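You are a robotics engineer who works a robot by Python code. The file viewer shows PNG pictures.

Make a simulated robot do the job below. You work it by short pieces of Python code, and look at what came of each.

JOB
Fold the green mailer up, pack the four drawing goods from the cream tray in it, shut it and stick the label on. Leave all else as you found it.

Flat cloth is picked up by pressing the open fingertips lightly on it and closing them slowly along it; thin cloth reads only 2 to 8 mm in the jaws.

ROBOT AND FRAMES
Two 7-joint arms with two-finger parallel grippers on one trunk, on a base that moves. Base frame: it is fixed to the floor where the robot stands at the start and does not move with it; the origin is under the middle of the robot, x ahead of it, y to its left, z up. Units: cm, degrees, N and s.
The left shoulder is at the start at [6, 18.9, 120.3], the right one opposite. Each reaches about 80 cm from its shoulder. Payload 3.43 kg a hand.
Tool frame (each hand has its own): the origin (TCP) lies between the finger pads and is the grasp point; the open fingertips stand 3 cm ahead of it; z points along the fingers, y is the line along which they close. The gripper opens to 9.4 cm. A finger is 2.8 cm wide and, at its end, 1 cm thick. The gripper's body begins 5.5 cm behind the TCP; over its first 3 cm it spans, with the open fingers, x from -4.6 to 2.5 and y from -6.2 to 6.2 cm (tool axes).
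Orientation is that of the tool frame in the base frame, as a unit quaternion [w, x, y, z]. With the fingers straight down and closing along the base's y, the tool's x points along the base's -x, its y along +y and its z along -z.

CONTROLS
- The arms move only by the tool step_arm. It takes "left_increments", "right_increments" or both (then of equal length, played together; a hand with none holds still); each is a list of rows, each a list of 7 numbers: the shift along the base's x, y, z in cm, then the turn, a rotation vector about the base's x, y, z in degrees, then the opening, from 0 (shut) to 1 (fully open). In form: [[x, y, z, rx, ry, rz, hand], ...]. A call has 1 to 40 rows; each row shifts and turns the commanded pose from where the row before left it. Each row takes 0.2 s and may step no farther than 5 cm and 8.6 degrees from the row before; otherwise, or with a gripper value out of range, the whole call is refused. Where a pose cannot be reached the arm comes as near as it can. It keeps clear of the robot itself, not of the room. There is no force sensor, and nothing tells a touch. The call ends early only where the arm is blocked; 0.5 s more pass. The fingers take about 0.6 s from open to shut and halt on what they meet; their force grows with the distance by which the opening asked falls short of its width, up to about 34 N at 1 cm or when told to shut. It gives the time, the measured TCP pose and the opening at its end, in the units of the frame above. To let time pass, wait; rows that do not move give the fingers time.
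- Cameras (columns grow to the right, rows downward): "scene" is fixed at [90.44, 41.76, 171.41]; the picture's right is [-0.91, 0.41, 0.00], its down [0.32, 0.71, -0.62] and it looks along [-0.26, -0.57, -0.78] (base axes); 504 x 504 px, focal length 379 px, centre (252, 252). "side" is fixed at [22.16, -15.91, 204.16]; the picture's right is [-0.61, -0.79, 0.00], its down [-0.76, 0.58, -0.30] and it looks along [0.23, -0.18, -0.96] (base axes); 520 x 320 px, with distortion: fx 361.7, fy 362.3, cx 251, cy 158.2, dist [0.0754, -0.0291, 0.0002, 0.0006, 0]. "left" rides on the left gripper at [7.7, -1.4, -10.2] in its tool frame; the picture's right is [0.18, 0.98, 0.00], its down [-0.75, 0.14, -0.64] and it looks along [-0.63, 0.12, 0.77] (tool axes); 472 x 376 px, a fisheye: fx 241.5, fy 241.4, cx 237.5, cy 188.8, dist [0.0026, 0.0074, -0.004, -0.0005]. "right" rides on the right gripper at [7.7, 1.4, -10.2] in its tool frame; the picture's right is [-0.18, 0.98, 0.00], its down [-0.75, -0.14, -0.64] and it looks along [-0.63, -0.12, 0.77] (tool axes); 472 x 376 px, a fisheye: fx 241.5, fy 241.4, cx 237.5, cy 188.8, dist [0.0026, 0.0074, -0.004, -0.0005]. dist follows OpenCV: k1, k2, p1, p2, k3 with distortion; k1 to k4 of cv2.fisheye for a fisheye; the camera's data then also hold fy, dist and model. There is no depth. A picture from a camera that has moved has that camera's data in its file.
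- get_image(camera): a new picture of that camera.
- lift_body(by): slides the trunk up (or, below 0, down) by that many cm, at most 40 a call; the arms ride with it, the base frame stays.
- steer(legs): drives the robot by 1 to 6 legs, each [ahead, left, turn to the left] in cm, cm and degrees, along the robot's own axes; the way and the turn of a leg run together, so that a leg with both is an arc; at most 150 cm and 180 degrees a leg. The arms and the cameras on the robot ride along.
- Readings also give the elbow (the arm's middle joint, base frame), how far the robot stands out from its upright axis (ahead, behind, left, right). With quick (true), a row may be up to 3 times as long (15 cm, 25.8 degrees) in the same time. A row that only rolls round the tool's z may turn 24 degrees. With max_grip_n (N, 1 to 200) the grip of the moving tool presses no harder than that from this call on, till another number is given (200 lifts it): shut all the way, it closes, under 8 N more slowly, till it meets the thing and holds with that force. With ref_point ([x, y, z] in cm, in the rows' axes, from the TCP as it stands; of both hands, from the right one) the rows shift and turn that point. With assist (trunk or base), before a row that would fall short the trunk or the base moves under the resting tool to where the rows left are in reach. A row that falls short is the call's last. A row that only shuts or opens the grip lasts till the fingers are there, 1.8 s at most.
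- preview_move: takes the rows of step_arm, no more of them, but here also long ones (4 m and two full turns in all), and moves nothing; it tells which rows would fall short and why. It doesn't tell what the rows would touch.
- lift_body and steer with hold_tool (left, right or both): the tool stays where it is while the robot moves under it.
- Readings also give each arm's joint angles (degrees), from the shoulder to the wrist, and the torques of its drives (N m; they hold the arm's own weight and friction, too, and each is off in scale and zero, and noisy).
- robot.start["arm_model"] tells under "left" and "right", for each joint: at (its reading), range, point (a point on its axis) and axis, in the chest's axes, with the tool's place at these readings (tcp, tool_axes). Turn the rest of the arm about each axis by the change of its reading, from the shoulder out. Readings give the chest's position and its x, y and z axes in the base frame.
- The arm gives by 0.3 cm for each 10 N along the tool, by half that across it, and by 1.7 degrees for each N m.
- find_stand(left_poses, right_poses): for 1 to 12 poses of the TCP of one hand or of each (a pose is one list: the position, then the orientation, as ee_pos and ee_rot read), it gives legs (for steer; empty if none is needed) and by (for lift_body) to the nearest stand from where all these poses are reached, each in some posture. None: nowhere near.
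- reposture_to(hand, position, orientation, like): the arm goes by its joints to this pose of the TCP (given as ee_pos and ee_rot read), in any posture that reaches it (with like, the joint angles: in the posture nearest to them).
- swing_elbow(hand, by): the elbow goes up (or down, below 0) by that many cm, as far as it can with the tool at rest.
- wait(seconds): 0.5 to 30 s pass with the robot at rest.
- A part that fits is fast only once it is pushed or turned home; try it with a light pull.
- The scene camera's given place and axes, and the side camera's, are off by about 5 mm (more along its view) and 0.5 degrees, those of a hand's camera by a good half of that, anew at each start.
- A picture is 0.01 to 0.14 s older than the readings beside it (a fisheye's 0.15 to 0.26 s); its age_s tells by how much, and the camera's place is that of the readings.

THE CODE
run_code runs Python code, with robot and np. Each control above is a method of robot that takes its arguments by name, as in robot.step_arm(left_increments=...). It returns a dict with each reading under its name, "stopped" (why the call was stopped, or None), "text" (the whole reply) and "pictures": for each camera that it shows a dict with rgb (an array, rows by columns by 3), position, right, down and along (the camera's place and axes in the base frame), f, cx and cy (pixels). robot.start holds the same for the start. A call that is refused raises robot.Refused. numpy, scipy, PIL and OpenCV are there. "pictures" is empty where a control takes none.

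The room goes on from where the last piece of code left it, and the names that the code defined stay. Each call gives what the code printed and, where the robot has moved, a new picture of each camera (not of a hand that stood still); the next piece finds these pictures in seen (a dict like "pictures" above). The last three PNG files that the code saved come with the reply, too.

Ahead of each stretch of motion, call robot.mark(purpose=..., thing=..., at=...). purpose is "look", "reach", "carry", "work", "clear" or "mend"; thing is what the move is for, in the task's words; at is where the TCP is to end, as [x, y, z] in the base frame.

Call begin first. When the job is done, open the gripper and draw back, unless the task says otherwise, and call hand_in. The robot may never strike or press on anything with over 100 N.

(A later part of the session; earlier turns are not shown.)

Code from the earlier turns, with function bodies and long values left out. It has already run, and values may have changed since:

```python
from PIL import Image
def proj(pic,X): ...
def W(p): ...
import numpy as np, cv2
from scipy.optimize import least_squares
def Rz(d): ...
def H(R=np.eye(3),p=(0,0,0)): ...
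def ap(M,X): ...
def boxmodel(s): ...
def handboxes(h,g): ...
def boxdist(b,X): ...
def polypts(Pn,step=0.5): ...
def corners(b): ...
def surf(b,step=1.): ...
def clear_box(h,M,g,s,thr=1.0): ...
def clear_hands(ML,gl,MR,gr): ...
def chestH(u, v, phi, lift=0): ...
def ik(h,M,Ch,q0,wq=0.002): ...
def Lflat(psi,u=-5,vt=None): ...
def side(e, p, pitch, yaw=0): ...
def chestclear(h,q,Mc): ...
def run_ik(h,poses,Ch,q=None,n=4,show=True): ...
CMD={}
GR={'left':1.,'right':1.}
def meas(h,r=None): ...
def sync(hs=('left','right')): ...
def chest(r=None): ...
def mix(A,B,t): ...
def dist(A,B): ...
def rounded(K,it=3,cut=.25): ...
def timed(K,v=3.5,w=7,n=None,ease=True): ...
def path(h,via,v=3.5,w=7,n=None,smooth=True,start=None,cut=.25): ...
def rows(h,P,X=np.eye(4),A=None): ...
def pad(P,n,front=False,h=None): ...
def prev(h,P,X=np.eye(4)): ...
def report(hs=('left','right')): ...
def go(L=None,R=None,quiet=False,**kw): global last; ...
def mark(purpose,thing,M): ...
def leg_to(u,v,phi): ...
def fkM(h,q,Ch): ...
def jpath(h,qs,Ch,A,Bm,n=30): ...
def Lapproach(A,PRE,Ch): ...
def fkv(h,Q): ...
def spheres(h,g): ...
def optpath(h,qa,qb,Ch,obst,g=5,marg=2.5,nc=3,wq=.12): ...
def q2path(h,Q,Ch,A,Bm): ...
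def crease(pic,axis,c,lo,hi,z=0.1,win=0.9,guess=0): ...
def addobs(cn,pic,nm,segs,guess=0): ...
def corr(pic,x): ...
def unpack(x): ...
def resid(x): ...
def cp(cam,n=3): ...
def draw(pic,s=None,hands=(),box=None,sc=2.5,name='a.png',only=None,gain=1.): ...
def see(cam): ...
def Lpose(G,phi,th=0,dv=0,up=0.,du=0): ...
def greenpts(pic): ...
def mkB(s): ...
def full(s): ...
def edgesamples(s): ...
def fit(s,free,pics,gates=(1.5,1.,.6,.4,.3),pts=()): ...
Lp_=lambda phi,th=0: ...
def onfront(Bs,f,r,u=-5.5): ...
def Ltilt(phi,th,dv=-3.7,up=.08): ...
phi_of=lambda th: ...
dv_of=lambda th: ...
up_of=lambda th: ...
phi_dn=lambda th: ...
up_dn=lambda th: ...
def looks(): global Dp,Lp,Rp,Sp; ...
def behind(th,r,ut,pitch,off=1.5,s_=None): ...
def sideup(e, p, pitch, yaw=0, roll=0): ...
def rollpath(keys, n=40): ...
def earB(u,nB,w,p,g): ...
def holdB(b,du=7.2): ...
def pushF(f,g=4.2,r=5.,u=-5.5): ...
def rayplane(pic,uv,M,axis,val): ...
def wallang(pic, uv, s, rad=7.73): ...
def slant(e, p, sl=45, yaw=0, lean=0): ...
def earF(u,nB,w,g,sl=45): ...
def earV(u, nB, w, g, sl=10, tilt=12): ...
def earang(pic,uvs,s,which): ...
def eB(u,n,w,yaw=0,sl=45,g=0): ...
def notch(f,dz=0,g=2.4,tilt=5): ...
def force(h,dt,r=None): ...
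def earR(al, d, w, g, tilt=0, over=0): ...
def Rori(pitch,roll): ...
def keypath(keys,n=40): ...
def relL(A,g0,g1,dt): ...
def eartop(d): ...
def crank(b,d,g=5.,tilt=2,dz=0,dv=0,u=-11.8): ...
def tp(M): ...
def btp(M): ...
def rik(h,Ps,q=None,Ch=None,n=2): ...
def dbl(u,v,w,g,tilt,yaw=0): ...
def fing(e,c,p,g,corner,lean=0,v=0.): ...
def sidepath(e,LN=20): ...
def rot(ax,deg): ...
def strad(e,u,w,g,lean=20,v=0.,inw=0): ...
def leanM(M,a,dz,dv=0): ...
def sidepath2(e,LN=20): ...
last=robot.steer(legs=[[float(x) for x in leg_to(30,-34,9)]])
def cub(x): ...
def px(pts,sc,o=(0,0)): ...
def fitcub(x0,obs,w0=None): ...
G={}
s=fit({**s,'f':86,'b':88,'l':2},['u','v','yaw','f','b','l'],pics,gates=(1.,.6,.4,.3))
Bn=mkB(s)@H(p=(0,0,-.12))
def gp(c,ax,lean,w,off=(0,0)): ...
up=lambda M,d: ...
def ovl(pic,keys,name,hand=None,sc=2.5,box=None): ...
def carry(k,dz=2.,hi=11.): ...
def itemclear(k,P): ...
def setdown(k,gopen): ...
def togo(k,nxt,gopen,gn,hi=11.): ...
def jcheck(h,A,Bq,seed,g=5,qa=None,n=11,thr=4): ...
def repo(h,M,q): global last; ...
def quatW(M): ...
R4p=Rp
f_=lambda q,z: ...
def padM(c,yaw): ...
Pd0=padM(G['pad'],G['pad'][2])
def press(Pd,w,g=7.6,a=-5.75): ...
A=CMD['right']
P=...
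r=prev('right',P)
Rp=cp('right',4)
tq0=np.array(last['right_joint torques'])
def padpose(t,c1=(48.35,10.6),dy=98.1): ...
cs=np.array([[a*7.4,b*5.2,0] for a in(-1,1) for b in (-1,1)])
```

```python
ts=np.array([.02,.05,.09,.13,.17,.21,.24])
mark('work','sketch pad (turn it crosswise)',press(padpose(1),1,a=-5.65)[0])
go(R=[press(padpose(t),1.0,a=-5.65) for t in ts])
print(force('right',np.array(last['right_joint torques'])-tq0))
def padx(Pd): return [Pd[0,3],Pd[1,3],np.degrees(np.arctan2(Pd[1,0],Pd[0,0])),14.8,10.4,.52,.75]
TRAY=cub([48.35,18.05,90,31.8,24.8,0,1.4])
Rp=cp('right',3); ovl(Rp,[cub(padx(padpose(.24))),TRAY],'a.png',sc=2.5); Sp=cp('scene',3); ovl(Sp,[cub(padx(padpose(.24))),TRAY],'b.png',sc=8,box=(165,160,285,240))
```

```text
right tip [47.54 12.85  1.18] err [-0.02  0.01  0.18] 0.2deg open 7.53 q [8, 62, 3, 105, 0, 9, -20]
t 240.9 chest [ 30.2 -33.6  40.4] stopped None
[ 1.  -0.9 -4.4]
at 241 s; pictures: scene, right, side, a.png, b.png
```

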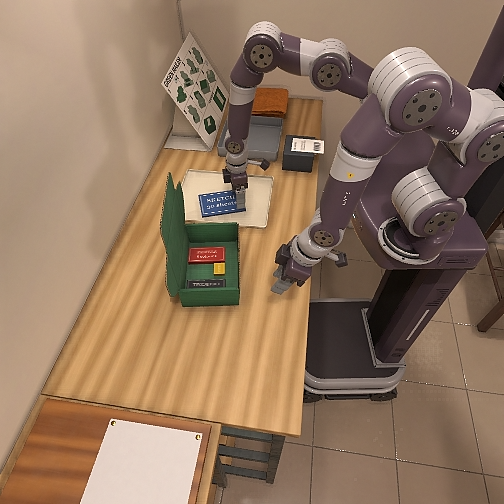

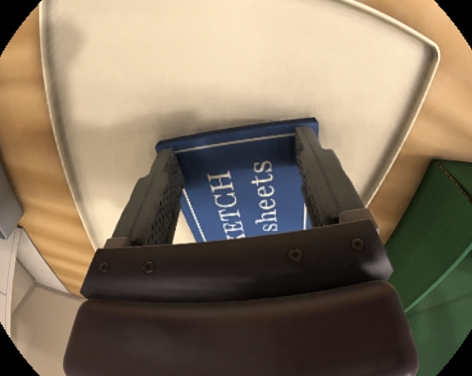

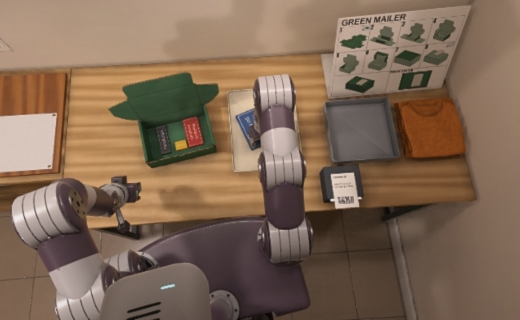

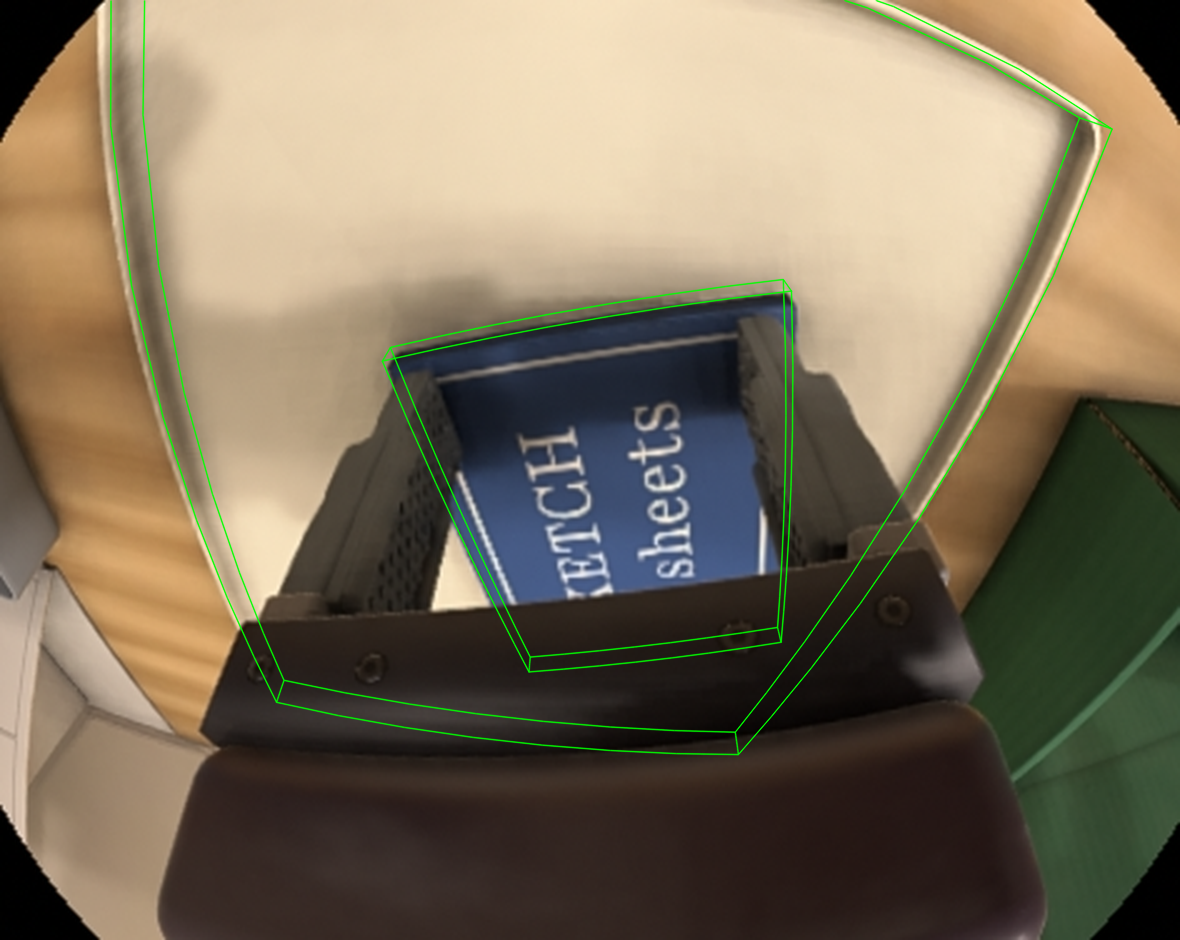

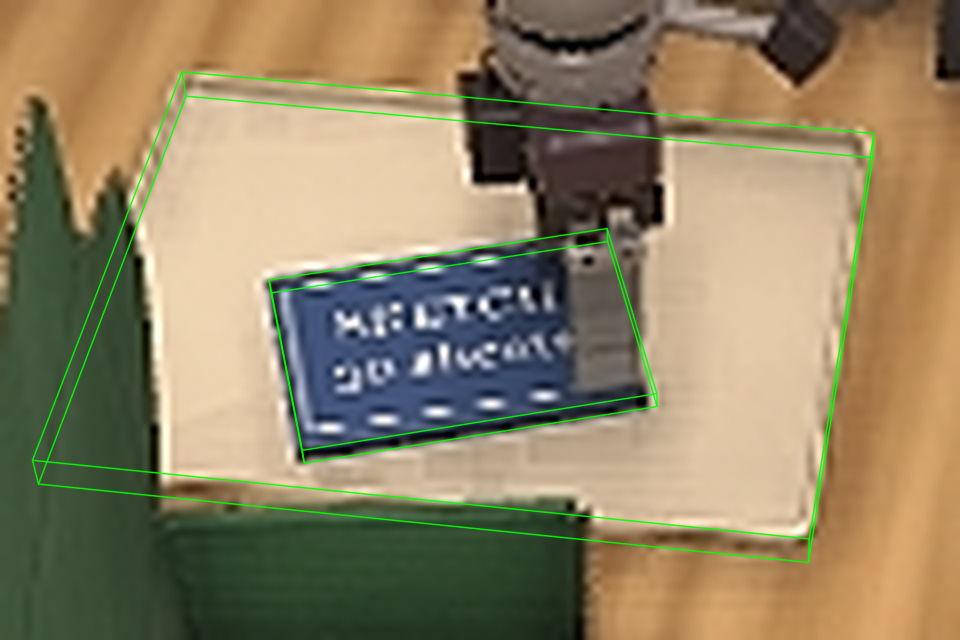

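```python
N=17; ts=.24+.76*(lambda x:x*x*(3-2*x)*.5+x*.5)(np.linspace(0,1,N+1)[1:])
PR=[press(padpose(t),.97,a=-5.65) for t in ts]
Pd1=padpose(1)@H(Rz(180))   # x to the right
def sq(Pd,e,gap,w,g=6.4): return (Pd@gp((e*(7.4+1.4+gap),0),0 if e>0 else 180,0,w),g/9.4)
print(tp(sq(Pd1,-1,.5,3)),tp(sq(Pd1,1,.5,3)))
viaL=[(gp((16,-4),-110,14,15),4/9.4),(gp((29,1),-148,4,13),5.5/9.4),sq(Pd1,-1,.5,8),sq(Pd1,-1,.5,2.6)]
PL=list(path('left',viaL,v=3.,w=7,cut=.3)); print(len(PL))
n=max(len(PL),len(PR)); PL=[(CMD['left'],GR['left'])]*(n-len(PL))+PL; PR+=[PR[-1]]*(n-len(PR))
print([clear_hands(a[0],a[1]*9.4,b[0],7.6) for a,b in zip(PL,PR)]); print([c for p in PL for c in clear_box('left',p[0],p[1]*9.4,full(s),2.5)])
r=prev('right',PR); r=prev('left',PL); r_=rik('left',PL[::3])
```

```text
[39.19  8.99  3.  ] [57.51 12.21  3.  ]
16
[35.8, 35.0, 33.1, 31.0, 28.7, 26.5, 24.6, 22.2, 19.7, 17.1, 14.6, 12.2, 10.1, 8.1, 6.1, 5.6, 5.8]
[]
right 17 every row is in reach
left 17 left hand would fall short: row 10, 11, 12, 13, 14, 15 (row 10: joint 5 at its end (1 is at the shoulder); short by 1.1 cm and 2.0 degrees; another posture of the arm reaches the last pose; with assist the robot looks for a place from which the rows are in reach)
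   left 0 0.0 5.6 [8, 15, 30, 139, -16, -26, -3]
   left 1 0.0 5.9 [-10, 15, 28, 138, -12, -17, -2]
   left 2 0.0 8.1 [-27, 28, 14, 133, -25, -5, 8]
   left 3 0.3 11.4 [-36, 49, -12, 129, -163, -9, 136]
   left 4 2.0 15.4 [-40, 60, -12, 108, -163, -21, 124]
   left 5 3.0 15.3 [-41, 74, -12, 89, -163, -27, 117]
at 241 s; pictures: scene, side
```

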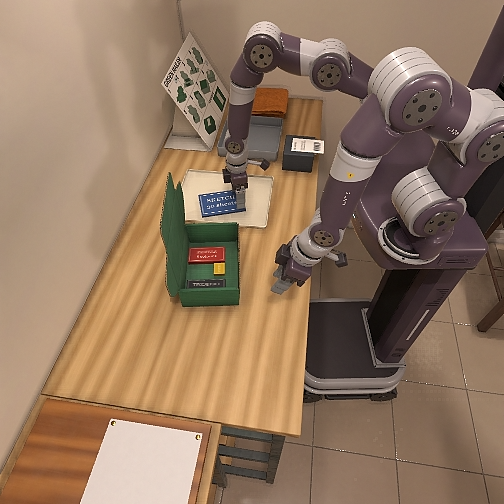

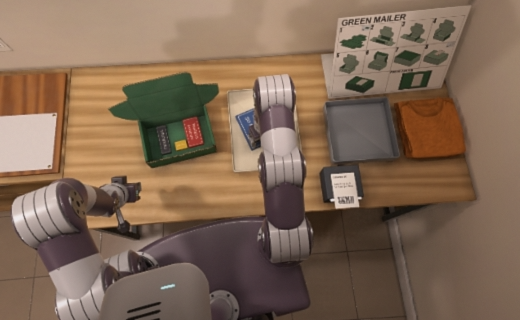

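```python
Mt=sq(Pd1,-1,.5,7)[0]
qb=jcheck('left',CMD['left'],Mt,[-41,55,25,60,0,35,-47],g=6)
qa=np.array(last['left_joint angles'])
sw=q2path('left',np.array([qa+(qb-qa)*t for t in np.linspace(0,1,9)]),chest(),CMD['left'],Mt); sw=[(m[0] if isinstance(m,tuple) else m) for m in sw]
viaL=[(m,(3.2+3.2*i/8)/9.4) for i,m in enumerate(sw)][1:]+[sq(Pd1,-1,.5,2.6)]
PL=list(path('left',viaL,v=3.,w=7,cut=.2)); print(len(PL)); r=prev('left',PL)
```

```text
[  8. -10.  60. 121. -30. -14.  11.] [-45.  54.  25.  61.   0.  39. -44.] 0.0
0.0 [ 5.22 -3.71 15.42] [-0.  -0.9 -0.4] [ 0.   0.4 -0.9] [] 35.1
0.1 [ 5.89 -0.62 15.02] [-0.2 -0.9 -0.3] [-0.   0.3 -0.9] [] 33.1
0.2 [ 7.32  2.41 14.52] [-0.3 -0.9 -0.3] [-0.   0.3 -1. ] [] 30.6
0.3 [ 9.47  5.22 13.93] [-0.4 -0.9 -0.2] [-0.   0.3 -1. ] [] 27.6
0.4 [12.33  7.69 13.22] [-0.5 -0.8 -0.2] [-0.   0.2 -1. ] [] 24.2
0.5 [15.84  9.67 12.39] [-0.6 -0.7 -0.1] [-0.   0.2 -1. ] [('f-', 'front', 4.0)] 20.5
0.6 [19.89 11.06 11.46] [-0.7 -0.7 -0.1] [-0.   0.2 -1. ] [('f-', 'front', 3.1)] 16.4
0.7 [24.39 11.76 10.44] [-0.8 -0.6 -0.1] [-0.   0.1 -1. ] [('f-', 'front', 2.2), ('f-', 'rR', 3.5)] 11.8
0.8 [29.21 11.68  9.34] [-0.9 -0.4 -0. ] [-0.   0.1 -1. ] [('f-', 'front', 1.5), ('f-', 'efR', 1.7)] 7.3
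0.9 [34.19 10.76  8.18] [-0.9 -0.3 -0. ] [-0.  0. -1.] [('f+', 'oR', 1.6), ('f+', 'rR', 1.6)] 3.3
1.0 [39.19  8.99  7.  ] [-1.  -0.2 -0. ] [-0.  0. -1.] [] 0.1
17
left 17 every row is in reach
at 241 s; pictures: scene, side
```

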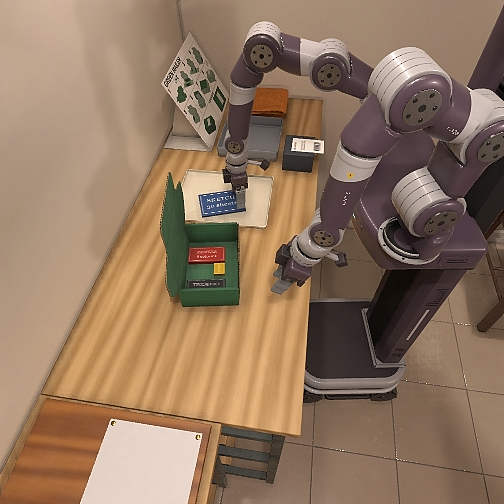

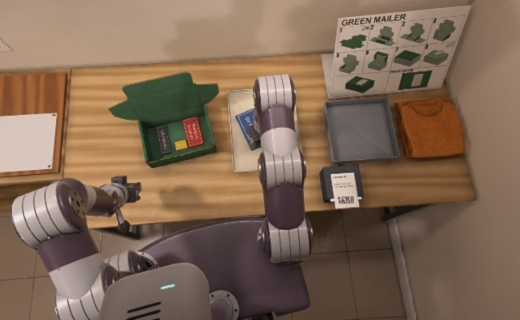

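```python
Mt=sq(Pd1,-1,.5,11.5)[0]
qb=ik('left',Mt,chest(),qb)[0]
sw=q2path('left',np.array([qa+(qb-qa)*t for t in np.linspace(0,1,9)]),chest(),CMD['left'],Mt); sw=[(m[0] if isinstance(m,tuple) else m) for m in sw]
viaL=[(m,(3.2+3.2*i/8)/9.4) for i,m in enumerate(sw)][1:]+[sq(Pd1,-1,.5,3.)]
PL=list(path('left',viaL,v=3.,w=7,cut=.3)); r=prev('left',PL); assert 'every row' in r['text']
PR=[press(padpose(t),.97,a=-5.65) for t in ts]
n=max(len(PL),len(PR)); PL=[(CMD['left'],GR['left'])]*(n-len(PL))+PL; PR+=[PR[-1]]*(n-len(PR))
print(min(clear_hands(a[0],a[1]*9.4,b[0],7.6) for a,b in zip(PL,PR)),[c for p in PL for c in clear_box('left',p[0],p[1]*9.4,full(s),2.5)])
go(L=PL,R=PR)
print(force('right',np.array(last['right_joint torques'])-tq0))
Rp=cp('right',4); Lp=cp('left',4); Sp=cp('scene',3)
ovl(Rp,[cub(padx(Pd1)),TRAY],'a.png',sc=2.5); ovl(Lp,[cub(padx(Pd1)),TRAY],'b.png',sc=2.5)
```

```text
left 18 every row is in reach
5.7 []
left tip [39.04  8.93  3.  ] err [-0.16 -0.06  0.  ] 0.2deg open 6.28 q [-44, 65, 12, 69, 0, 34, -44]
right tip [53.87 11.47  1.21] err [-0.03 -0.11  0.24] 0.4deg open 7.51 q [18, 59, 9, 104, 2, 8, -111]
t 245.7 chest [ 30.4 -33.7  40.4] stopped None
[-0.7 -0.2 -6.9]
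at 246 s; pictures: scene, right, left, side, a.png, b.png
```

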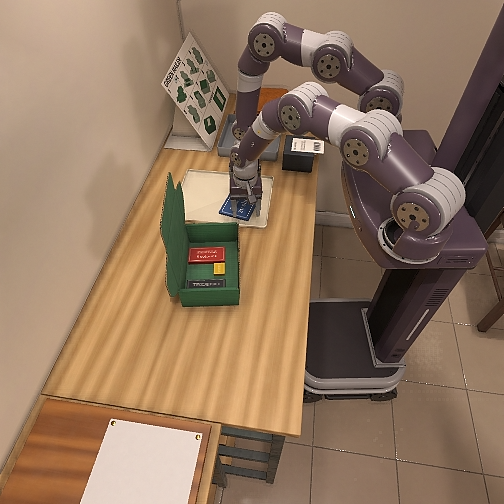

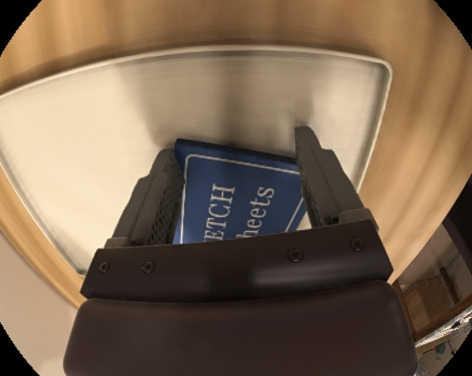

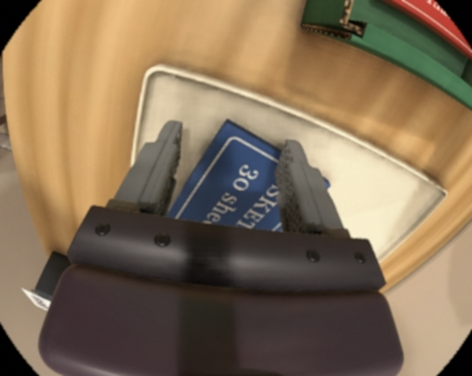

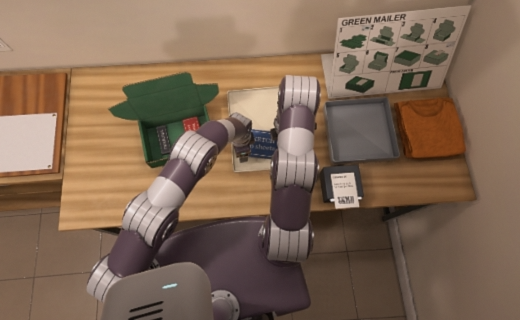

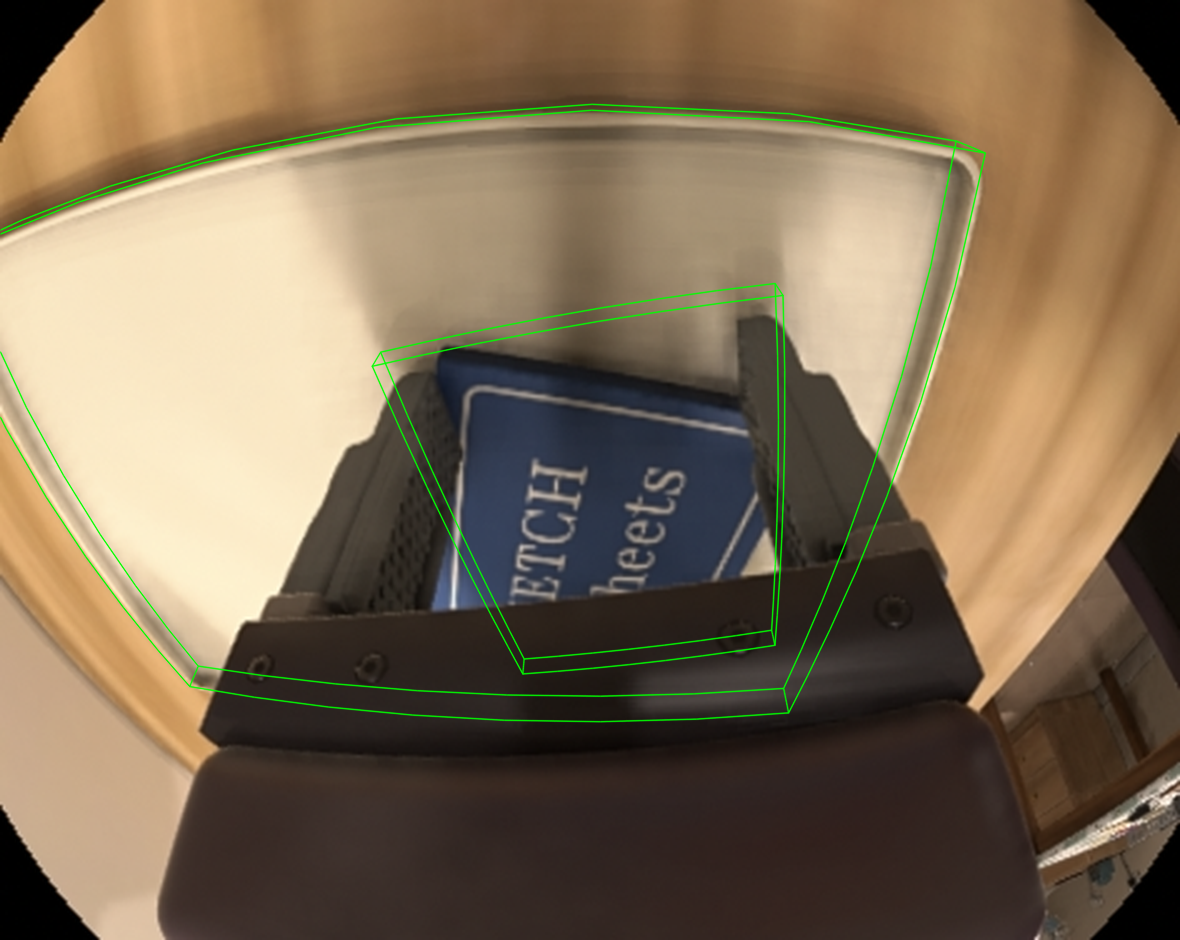

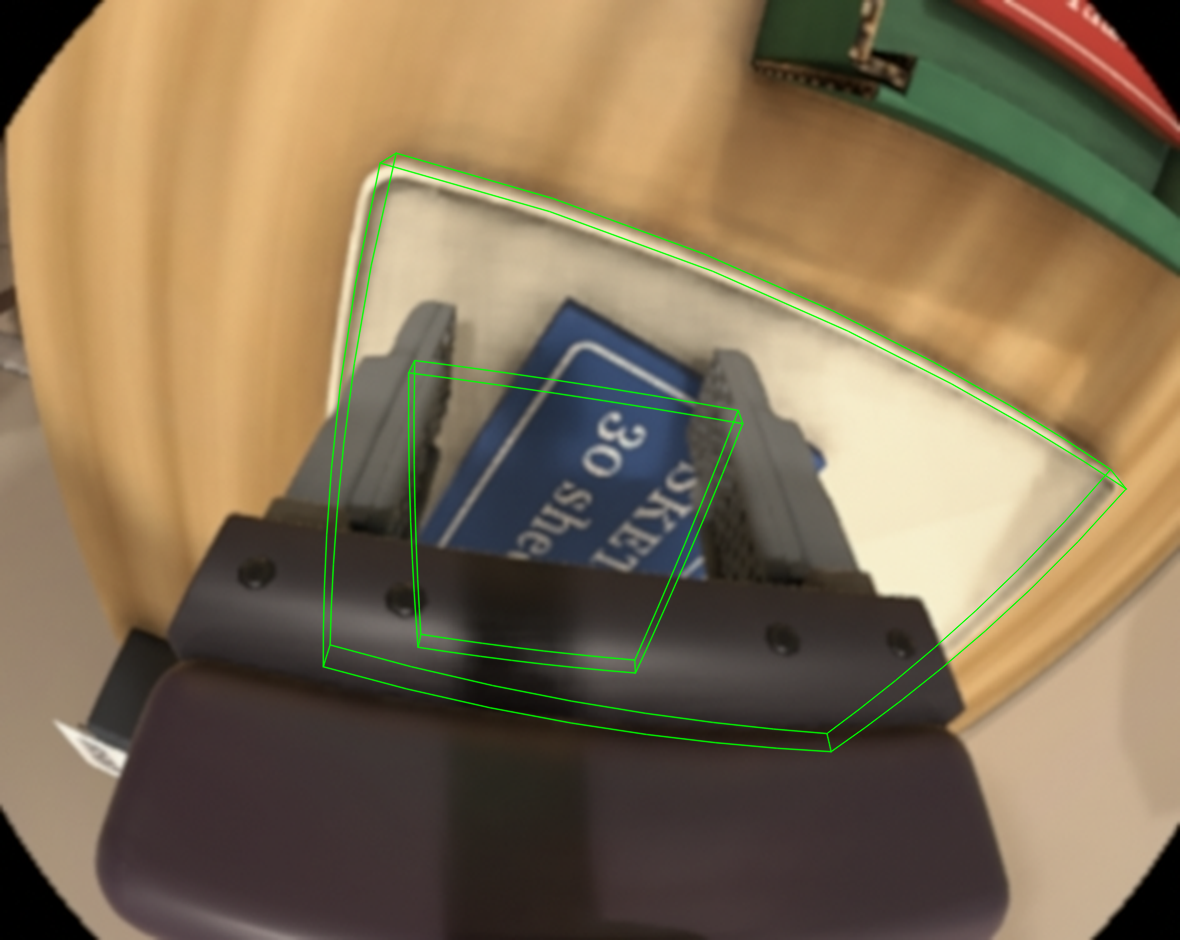

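```python
def fitpad(x0,obs,w0=.5):
    x=np.array(x0,float); full_=lambda x:[x[0],x[1],x[2],14.8,10.42,w0,.76]
    for it in range(2):
        C=cub(full_(x)); A=[]
        for p,pts,wt in obs:
            uv=proj(p,W(C))
            for t,q in pts: A.append((p,4*t+np.argmin(np.linalg.norm(uv[4*t:4*t+4]-q,axis=1)),q,wt))
        r=least_squares(lambda x:np.concatenate([(proj(p,W(cub(full_(x))[j:j+1]))[0]-q)*wt for p,j,q,wt in A]),x); x=r.x
    print(x.round(2),np.round(r.fun,1)); return x
xp=fitpad([45.8,12,-12],[(Rp,px([(0,443,346),(1,438,362)],2.5),1),(Lp,px([(0,569,297),(1,826,464)],2.5),1)])
Pd=padM(xp,xp[2]); print(cub(padx(Pd))[:4].round(2))
for k_,b in handboxes('right',7.5).items():
    if k_[0]=='f': c=ap(np.linalg.inv(Pd)@meas('right'),corners(b)); print(k_,c[c[:,2]<2].round(2)[:,:2].tolist())
ovl(Rp,[cub(padx(Pd))],'a.png',sc=2); ovl(Lp,[cub(padx(Pd))],'b.png',sc=2); ovl(Sp,[cub(padx(Pd)),TRAY],'c.png',sc=8,box=(165,160,285,240))
```

```text
[ 46.6   11.58 -11.51] [ 0.1 -1.  -0.4 -1.8 -0.7 -1.8  2.  -1. ]
[[38.31  7.96  0.52]
 [40.39 18.15  0.52]
 [52.82  5.01  0.52]
 [54.89 15.2   0.52]]
f+ [[7.2, -2.66], [7.57, -3.6], [9.81, -1.64], [10.17, -2.58]]
f- [[4.11, 5.25], [4.47, 4.32], [6.71, 6.27], [7.08, 5.34]]
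at 246 s; pictures: a.png, b.png, c.png
```

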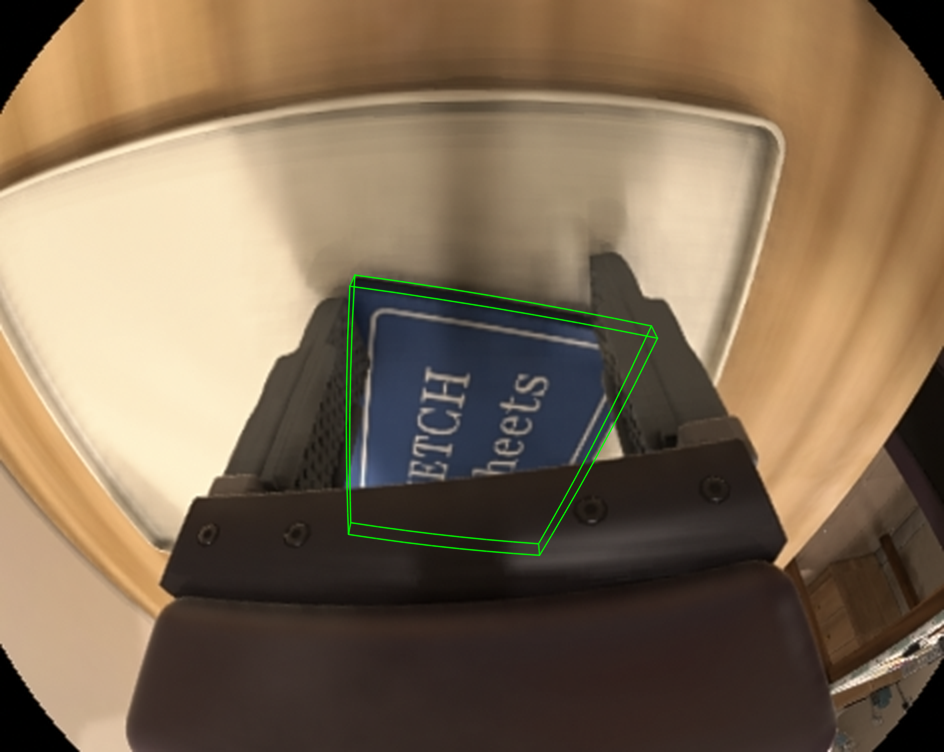

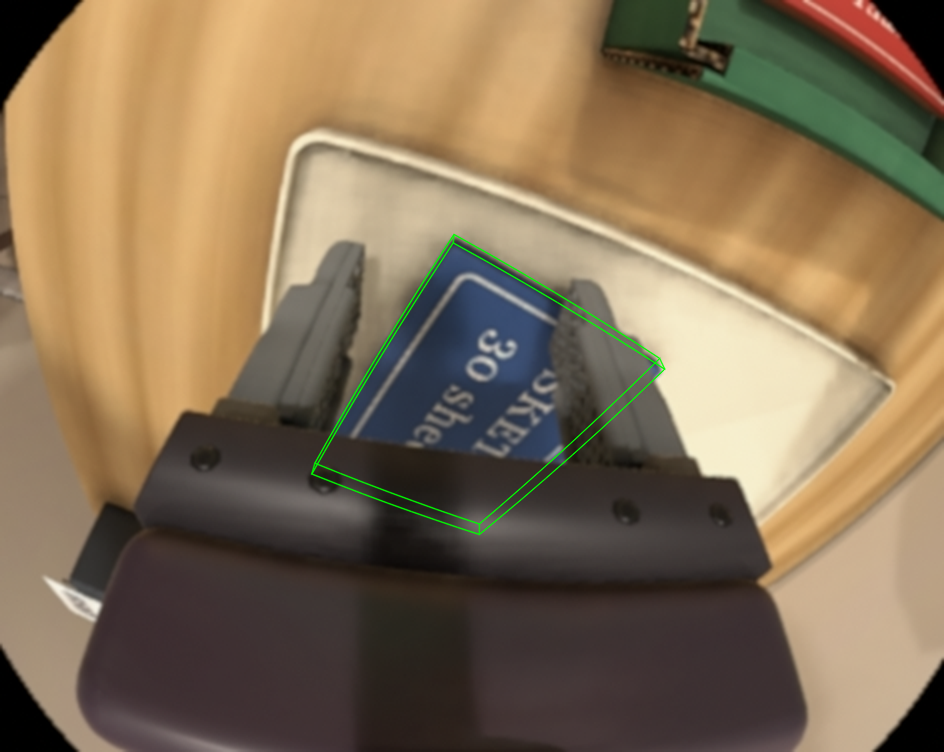

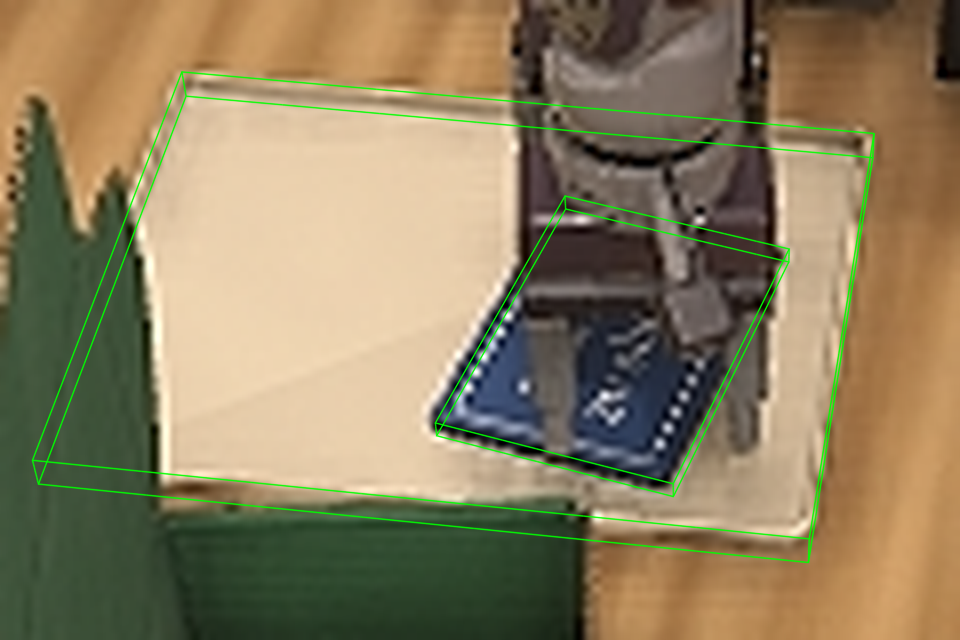

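```python
M=CMD['right']; d=np.array([np.cos(np.radians(25)),np.sin(np.radians(25)),0])*2.1
Pp=H(p=d)@Pd
PR=[(H(p=d*t)@M,GR['right']) for t in (.2,.5,.8,1)]; Mq=PR[-1][0]
PR+=list(path('right',[(up(Mq,1.2),7/9.4),sq(Pp,1,.6,2.3,5.4)],start=PR[-1],v=1.2,w=5.5))
PL=list(path('left',[sq(Pp,-1,.6,2.3,5.4)],n=len(PR)))
r=prev('left',PL); r=prev('right',PR)
mark('reach','sketch pad (both hands)',PR[-1][0])
go(L=PL,R=PR)
Rp=cp('right',4); Lp=cp('left',4); Sp=cp('scene',3)
ovl(Rp,[cub(padx(Pp)),TRAY],'a.png',sc=2.5); ovl(Lp,[cub(padx(Pp)),TRAY],'b.png',sc=2.5)
```

```text
left 10 every row is in reach
right 10 every row is in reach
left tip [39.2  14.25  2.26] err [-0.08 -0.09 -0.04] 0.3deg open 5.39 q [-41, 77, 6, 53, 0, 45, -69]
right tip [57.77 10.45  2.36] err [ 0.06 -0.14  0.06] 0.3deg open 5.39 q [24, 57, 10, 106, 1, 8, -94]
t 248.8 chest [ 30.5 -33.5  40.3] stopped None
at 249 s; pictures: scene, right, left, side, a.png, b.png
```

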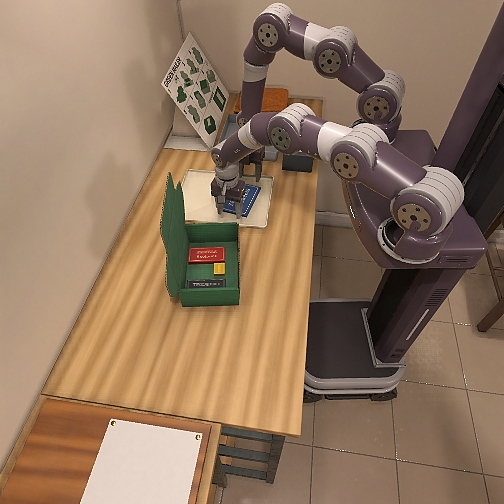

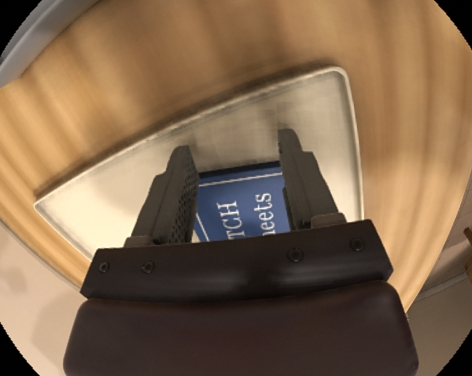

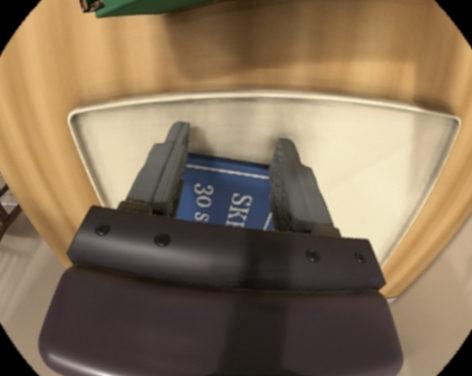

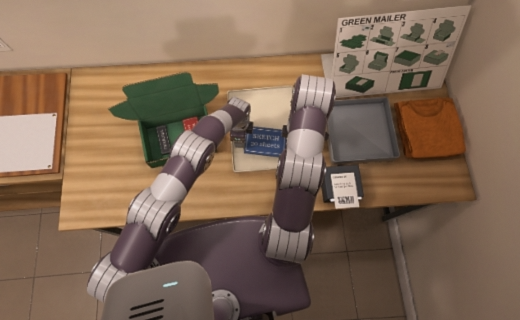

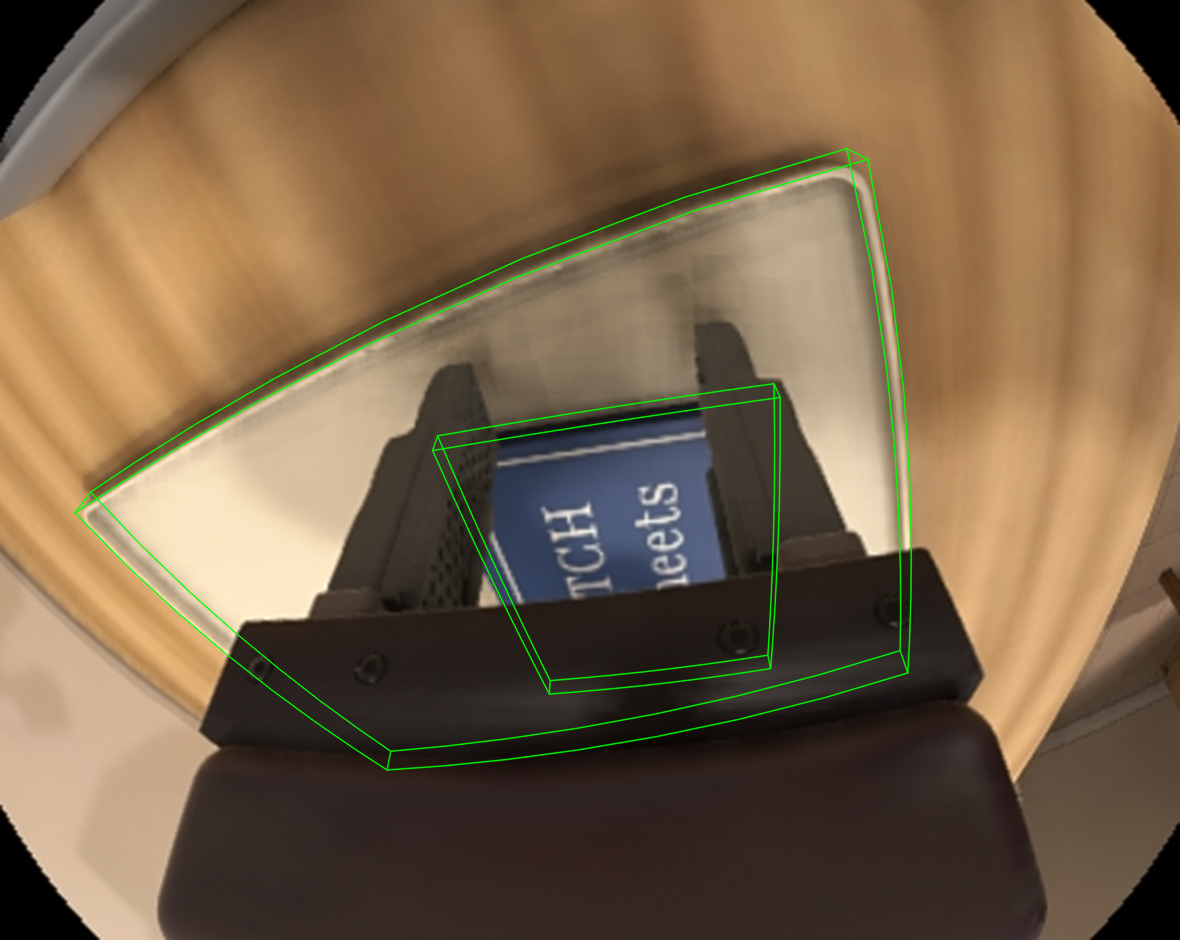

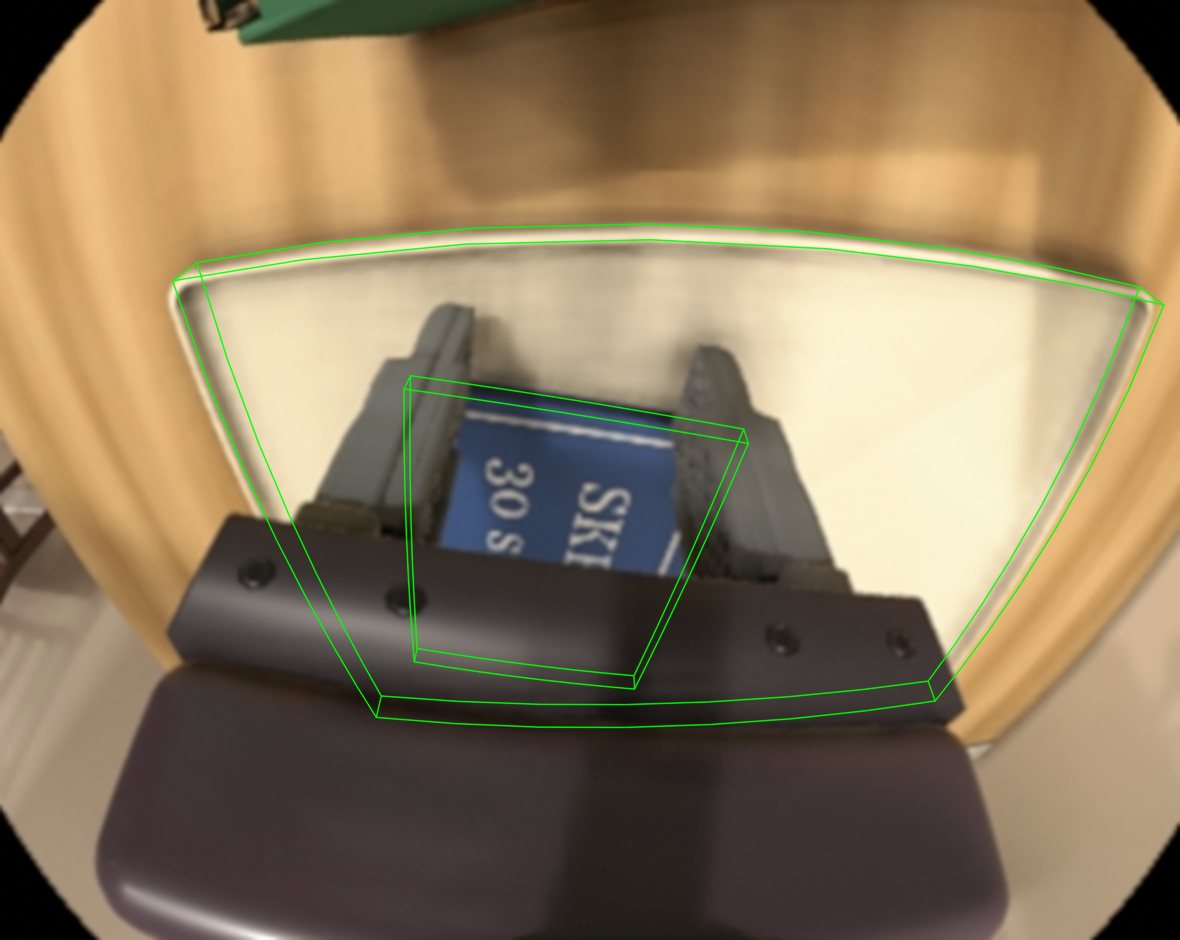

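```python
Pp2=Pp@H(p=(-.2,0,0))
tqL=np.array(last['left_joint torques']); tqR=np.array(last['right_joint torques'])
ws=[1.6,1.0,.65,.5]
go(L=[sq(Pp2,-1,.5,w,5.4) for w in ws],R=[sq(Pp2,1,.6,w,5.4) for w in ws])
print(force('left',np.array(last['left_joint torques'])-tqL),force('right',np.array(last['right_joint torques'])-tqR))
```

```text
left tip [38.91 14.27  0.35] err [-0.27 -0.08 -0.15] 0.3deg open 5.39 q [-41, 80, 5, 51, 0, 44, -69]
right tip [57.37 10.32  0.52] err [-0.14 -0.31  0.02] 0.3deg open 5.39 q [24, 59, 10, 104, 1, 7, -94]
t 250.0 chest [ 30.5 -33.5  40.3] stopped None
[ 0.1  0.8 -0.5] [ 0.5 -1.4  3.1]
at 250 s; pictures: scene, right, left, side
```

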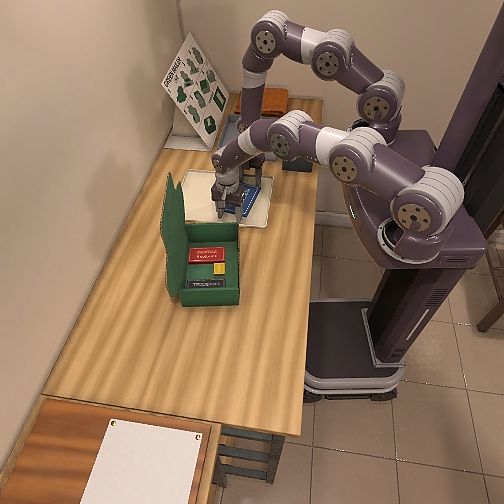

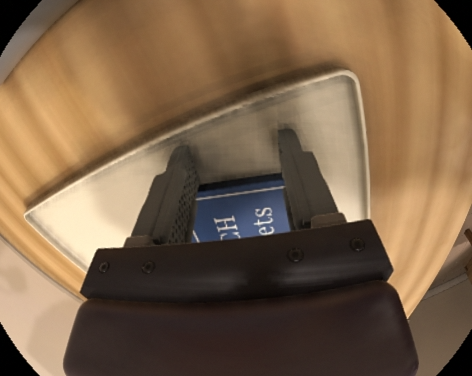

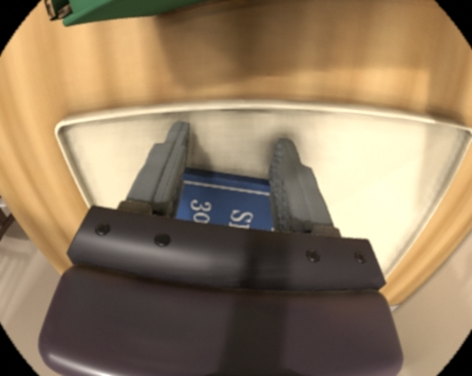

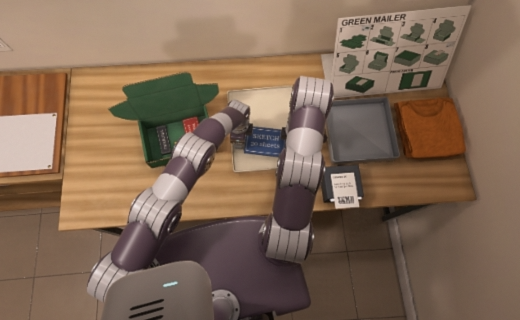

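```python
tqL=np.array(last['left_joint torques']); tqR=np.array(last['right_joint torques'])
gs=[.25,0,-.2,-.3]
mark('work','sketch pad (squeeze between both hands)',sq(Pp2,1,-.3,.45,5.4)[0])
go(L=[sq(Pp2,-1,g_,.55,5.4) for g_ in gs],R=[sq(Pp2,1,g_,.45,5.4) for g_ in gs])
def sep(): return np.linalg.norm((meas('right')[:3,3]+3*meas('right')[:3,2]-meas('left')[:3,3]-3*meas('left')[:3,2])[:2]).round(2)
def fs(): print('sep',sep(),'F',force('left',np.array(last['left_joint torques'])-tqL),force('right',np.array(last['right_joint torques'])-tqR))
fs()
Rp=cp('right',3); Lp=cp('left',3)
im=np.hstack([Lp['rgb'][90:250,130:330],Rp['rgb'][90:250,140:340]]); Image.fromarray(im).resize((1600,640),Image.LANCZOS).save('a.png')
```

```text
left tip [39.59 14.08  0.46] err [-0.36 -0.12 -0.09] 0.6deg open 5.39 q [-42, 81, 5, 50, 0, 45, -68]
right tip [56.75 10.72  0.5 ] err [ 0.11 -0.1   0.05] 0.1deg open 5.42 q [23, 60, 10, 104, -1, 7, -91]
t 251.1 chest [ 30.5 -33.5  40.3] stopped None
sep 17.49 F [ 6.8 -2.4  2. ] [-10.3   2.7  -2.1]
at 251 s; pictures: scene, right, left, side, a.png
```

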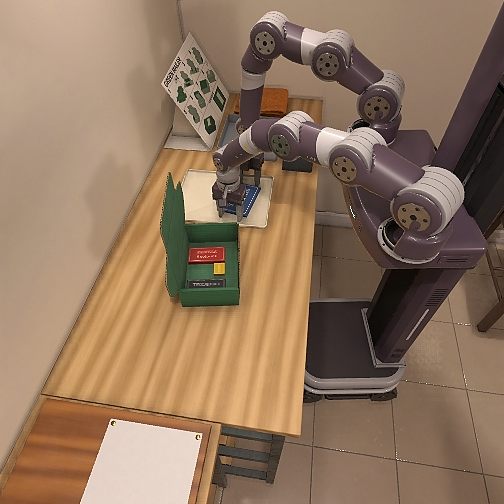

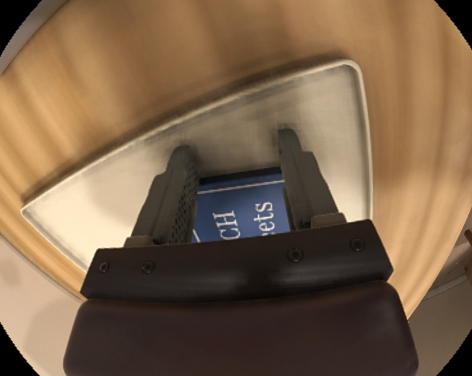

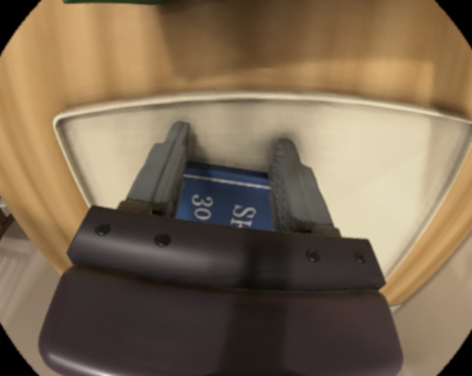

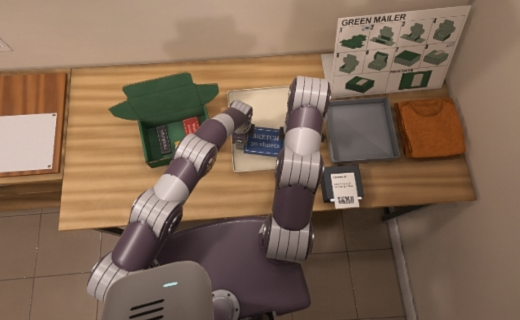

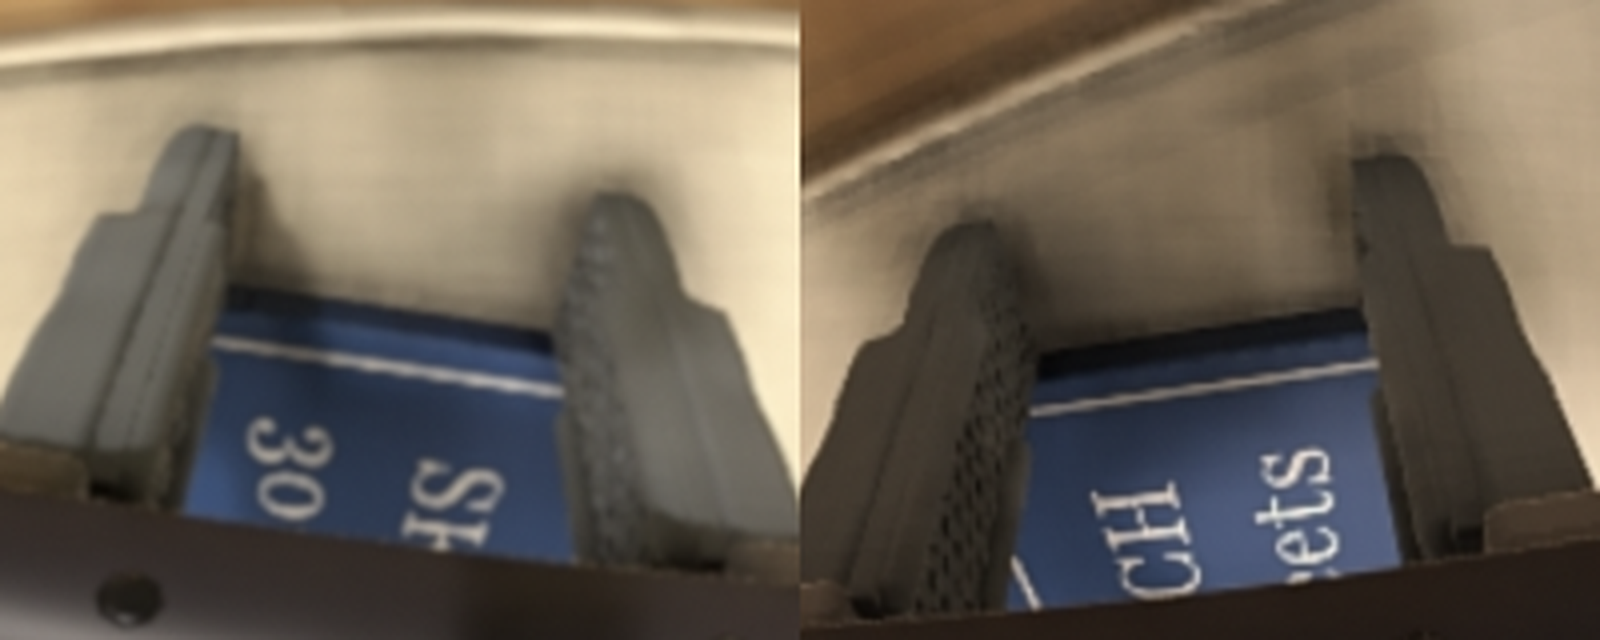

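```python
GAP=-.45
def both(Pd,dz,gap=None): 
    g_=GAP if gap is None else gap
    return sq(Pd,-1,g_,.55+dz,5.4),sq(Pd,1,g_,.45+dz,5.4)
rows=[both(Pp2,0,-.38),both(Pp2,0),both(Pp2,.3),both(Pp2,1.),both(Pp2,2.)]
mark('carry','sketch pad',sq(Bn@H(p=(0,.6,0)),1,GAP,1.7)[0])
go(L=[a for a,b in rows],R=[b for a,b in rows]); fs()
Rp=cp('right',3); Lp=cp('left',3)
im=np.hstack([Lp['rgb'][90:250,130:330],Rp['rgb'][90:250,140:340]]); Image.fromarray(im).resize((1600,640),Image.LANCZOS).save('a.png')
Pe=Bn@H(p=(-.05,.6,0)); Pe[2,3]=0
N=15; rows=[]
for t in np.linspace(0,1,N+1)[1:]:
    e=np.clip((t-.12)/.88,0,1); e=e*e*(3-2*e); z=2+8.8*np.sin(min(1,t/.36)*np.pi/2)
    rows.append(both(mix(Pp2,Pe,e),z))
for i,(a,b) in enumerate(rows): print(i,btp(a),btp(b),sorted(clear_box('left',a[0],5.4,full(s),2)+clear_box('right',b[0],5.4,full(s),2),key=lambda c:c[2])[:2])
dn=[both(Pe,z) for z in (9.5,8,6,4,2.5,1.3)]
r=prev('left',[a for a,b in rows+dn]); r=prev('right',[b for a,b in rows+dn])
```

```text
Traceback (most recent call last):
  File "code152", line 7, in <module>
    go(L=[a for a,b in rows],R=[b for a,b in rows]); fs()
    ~~^^^^^^^^^^^^^^^^^^^^^^^^^^^^^^^^^^^^^^^^^^^^^
TypeError: 'list' object is not callable
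at 251 s; pictures: none, as the robot has not moved
```

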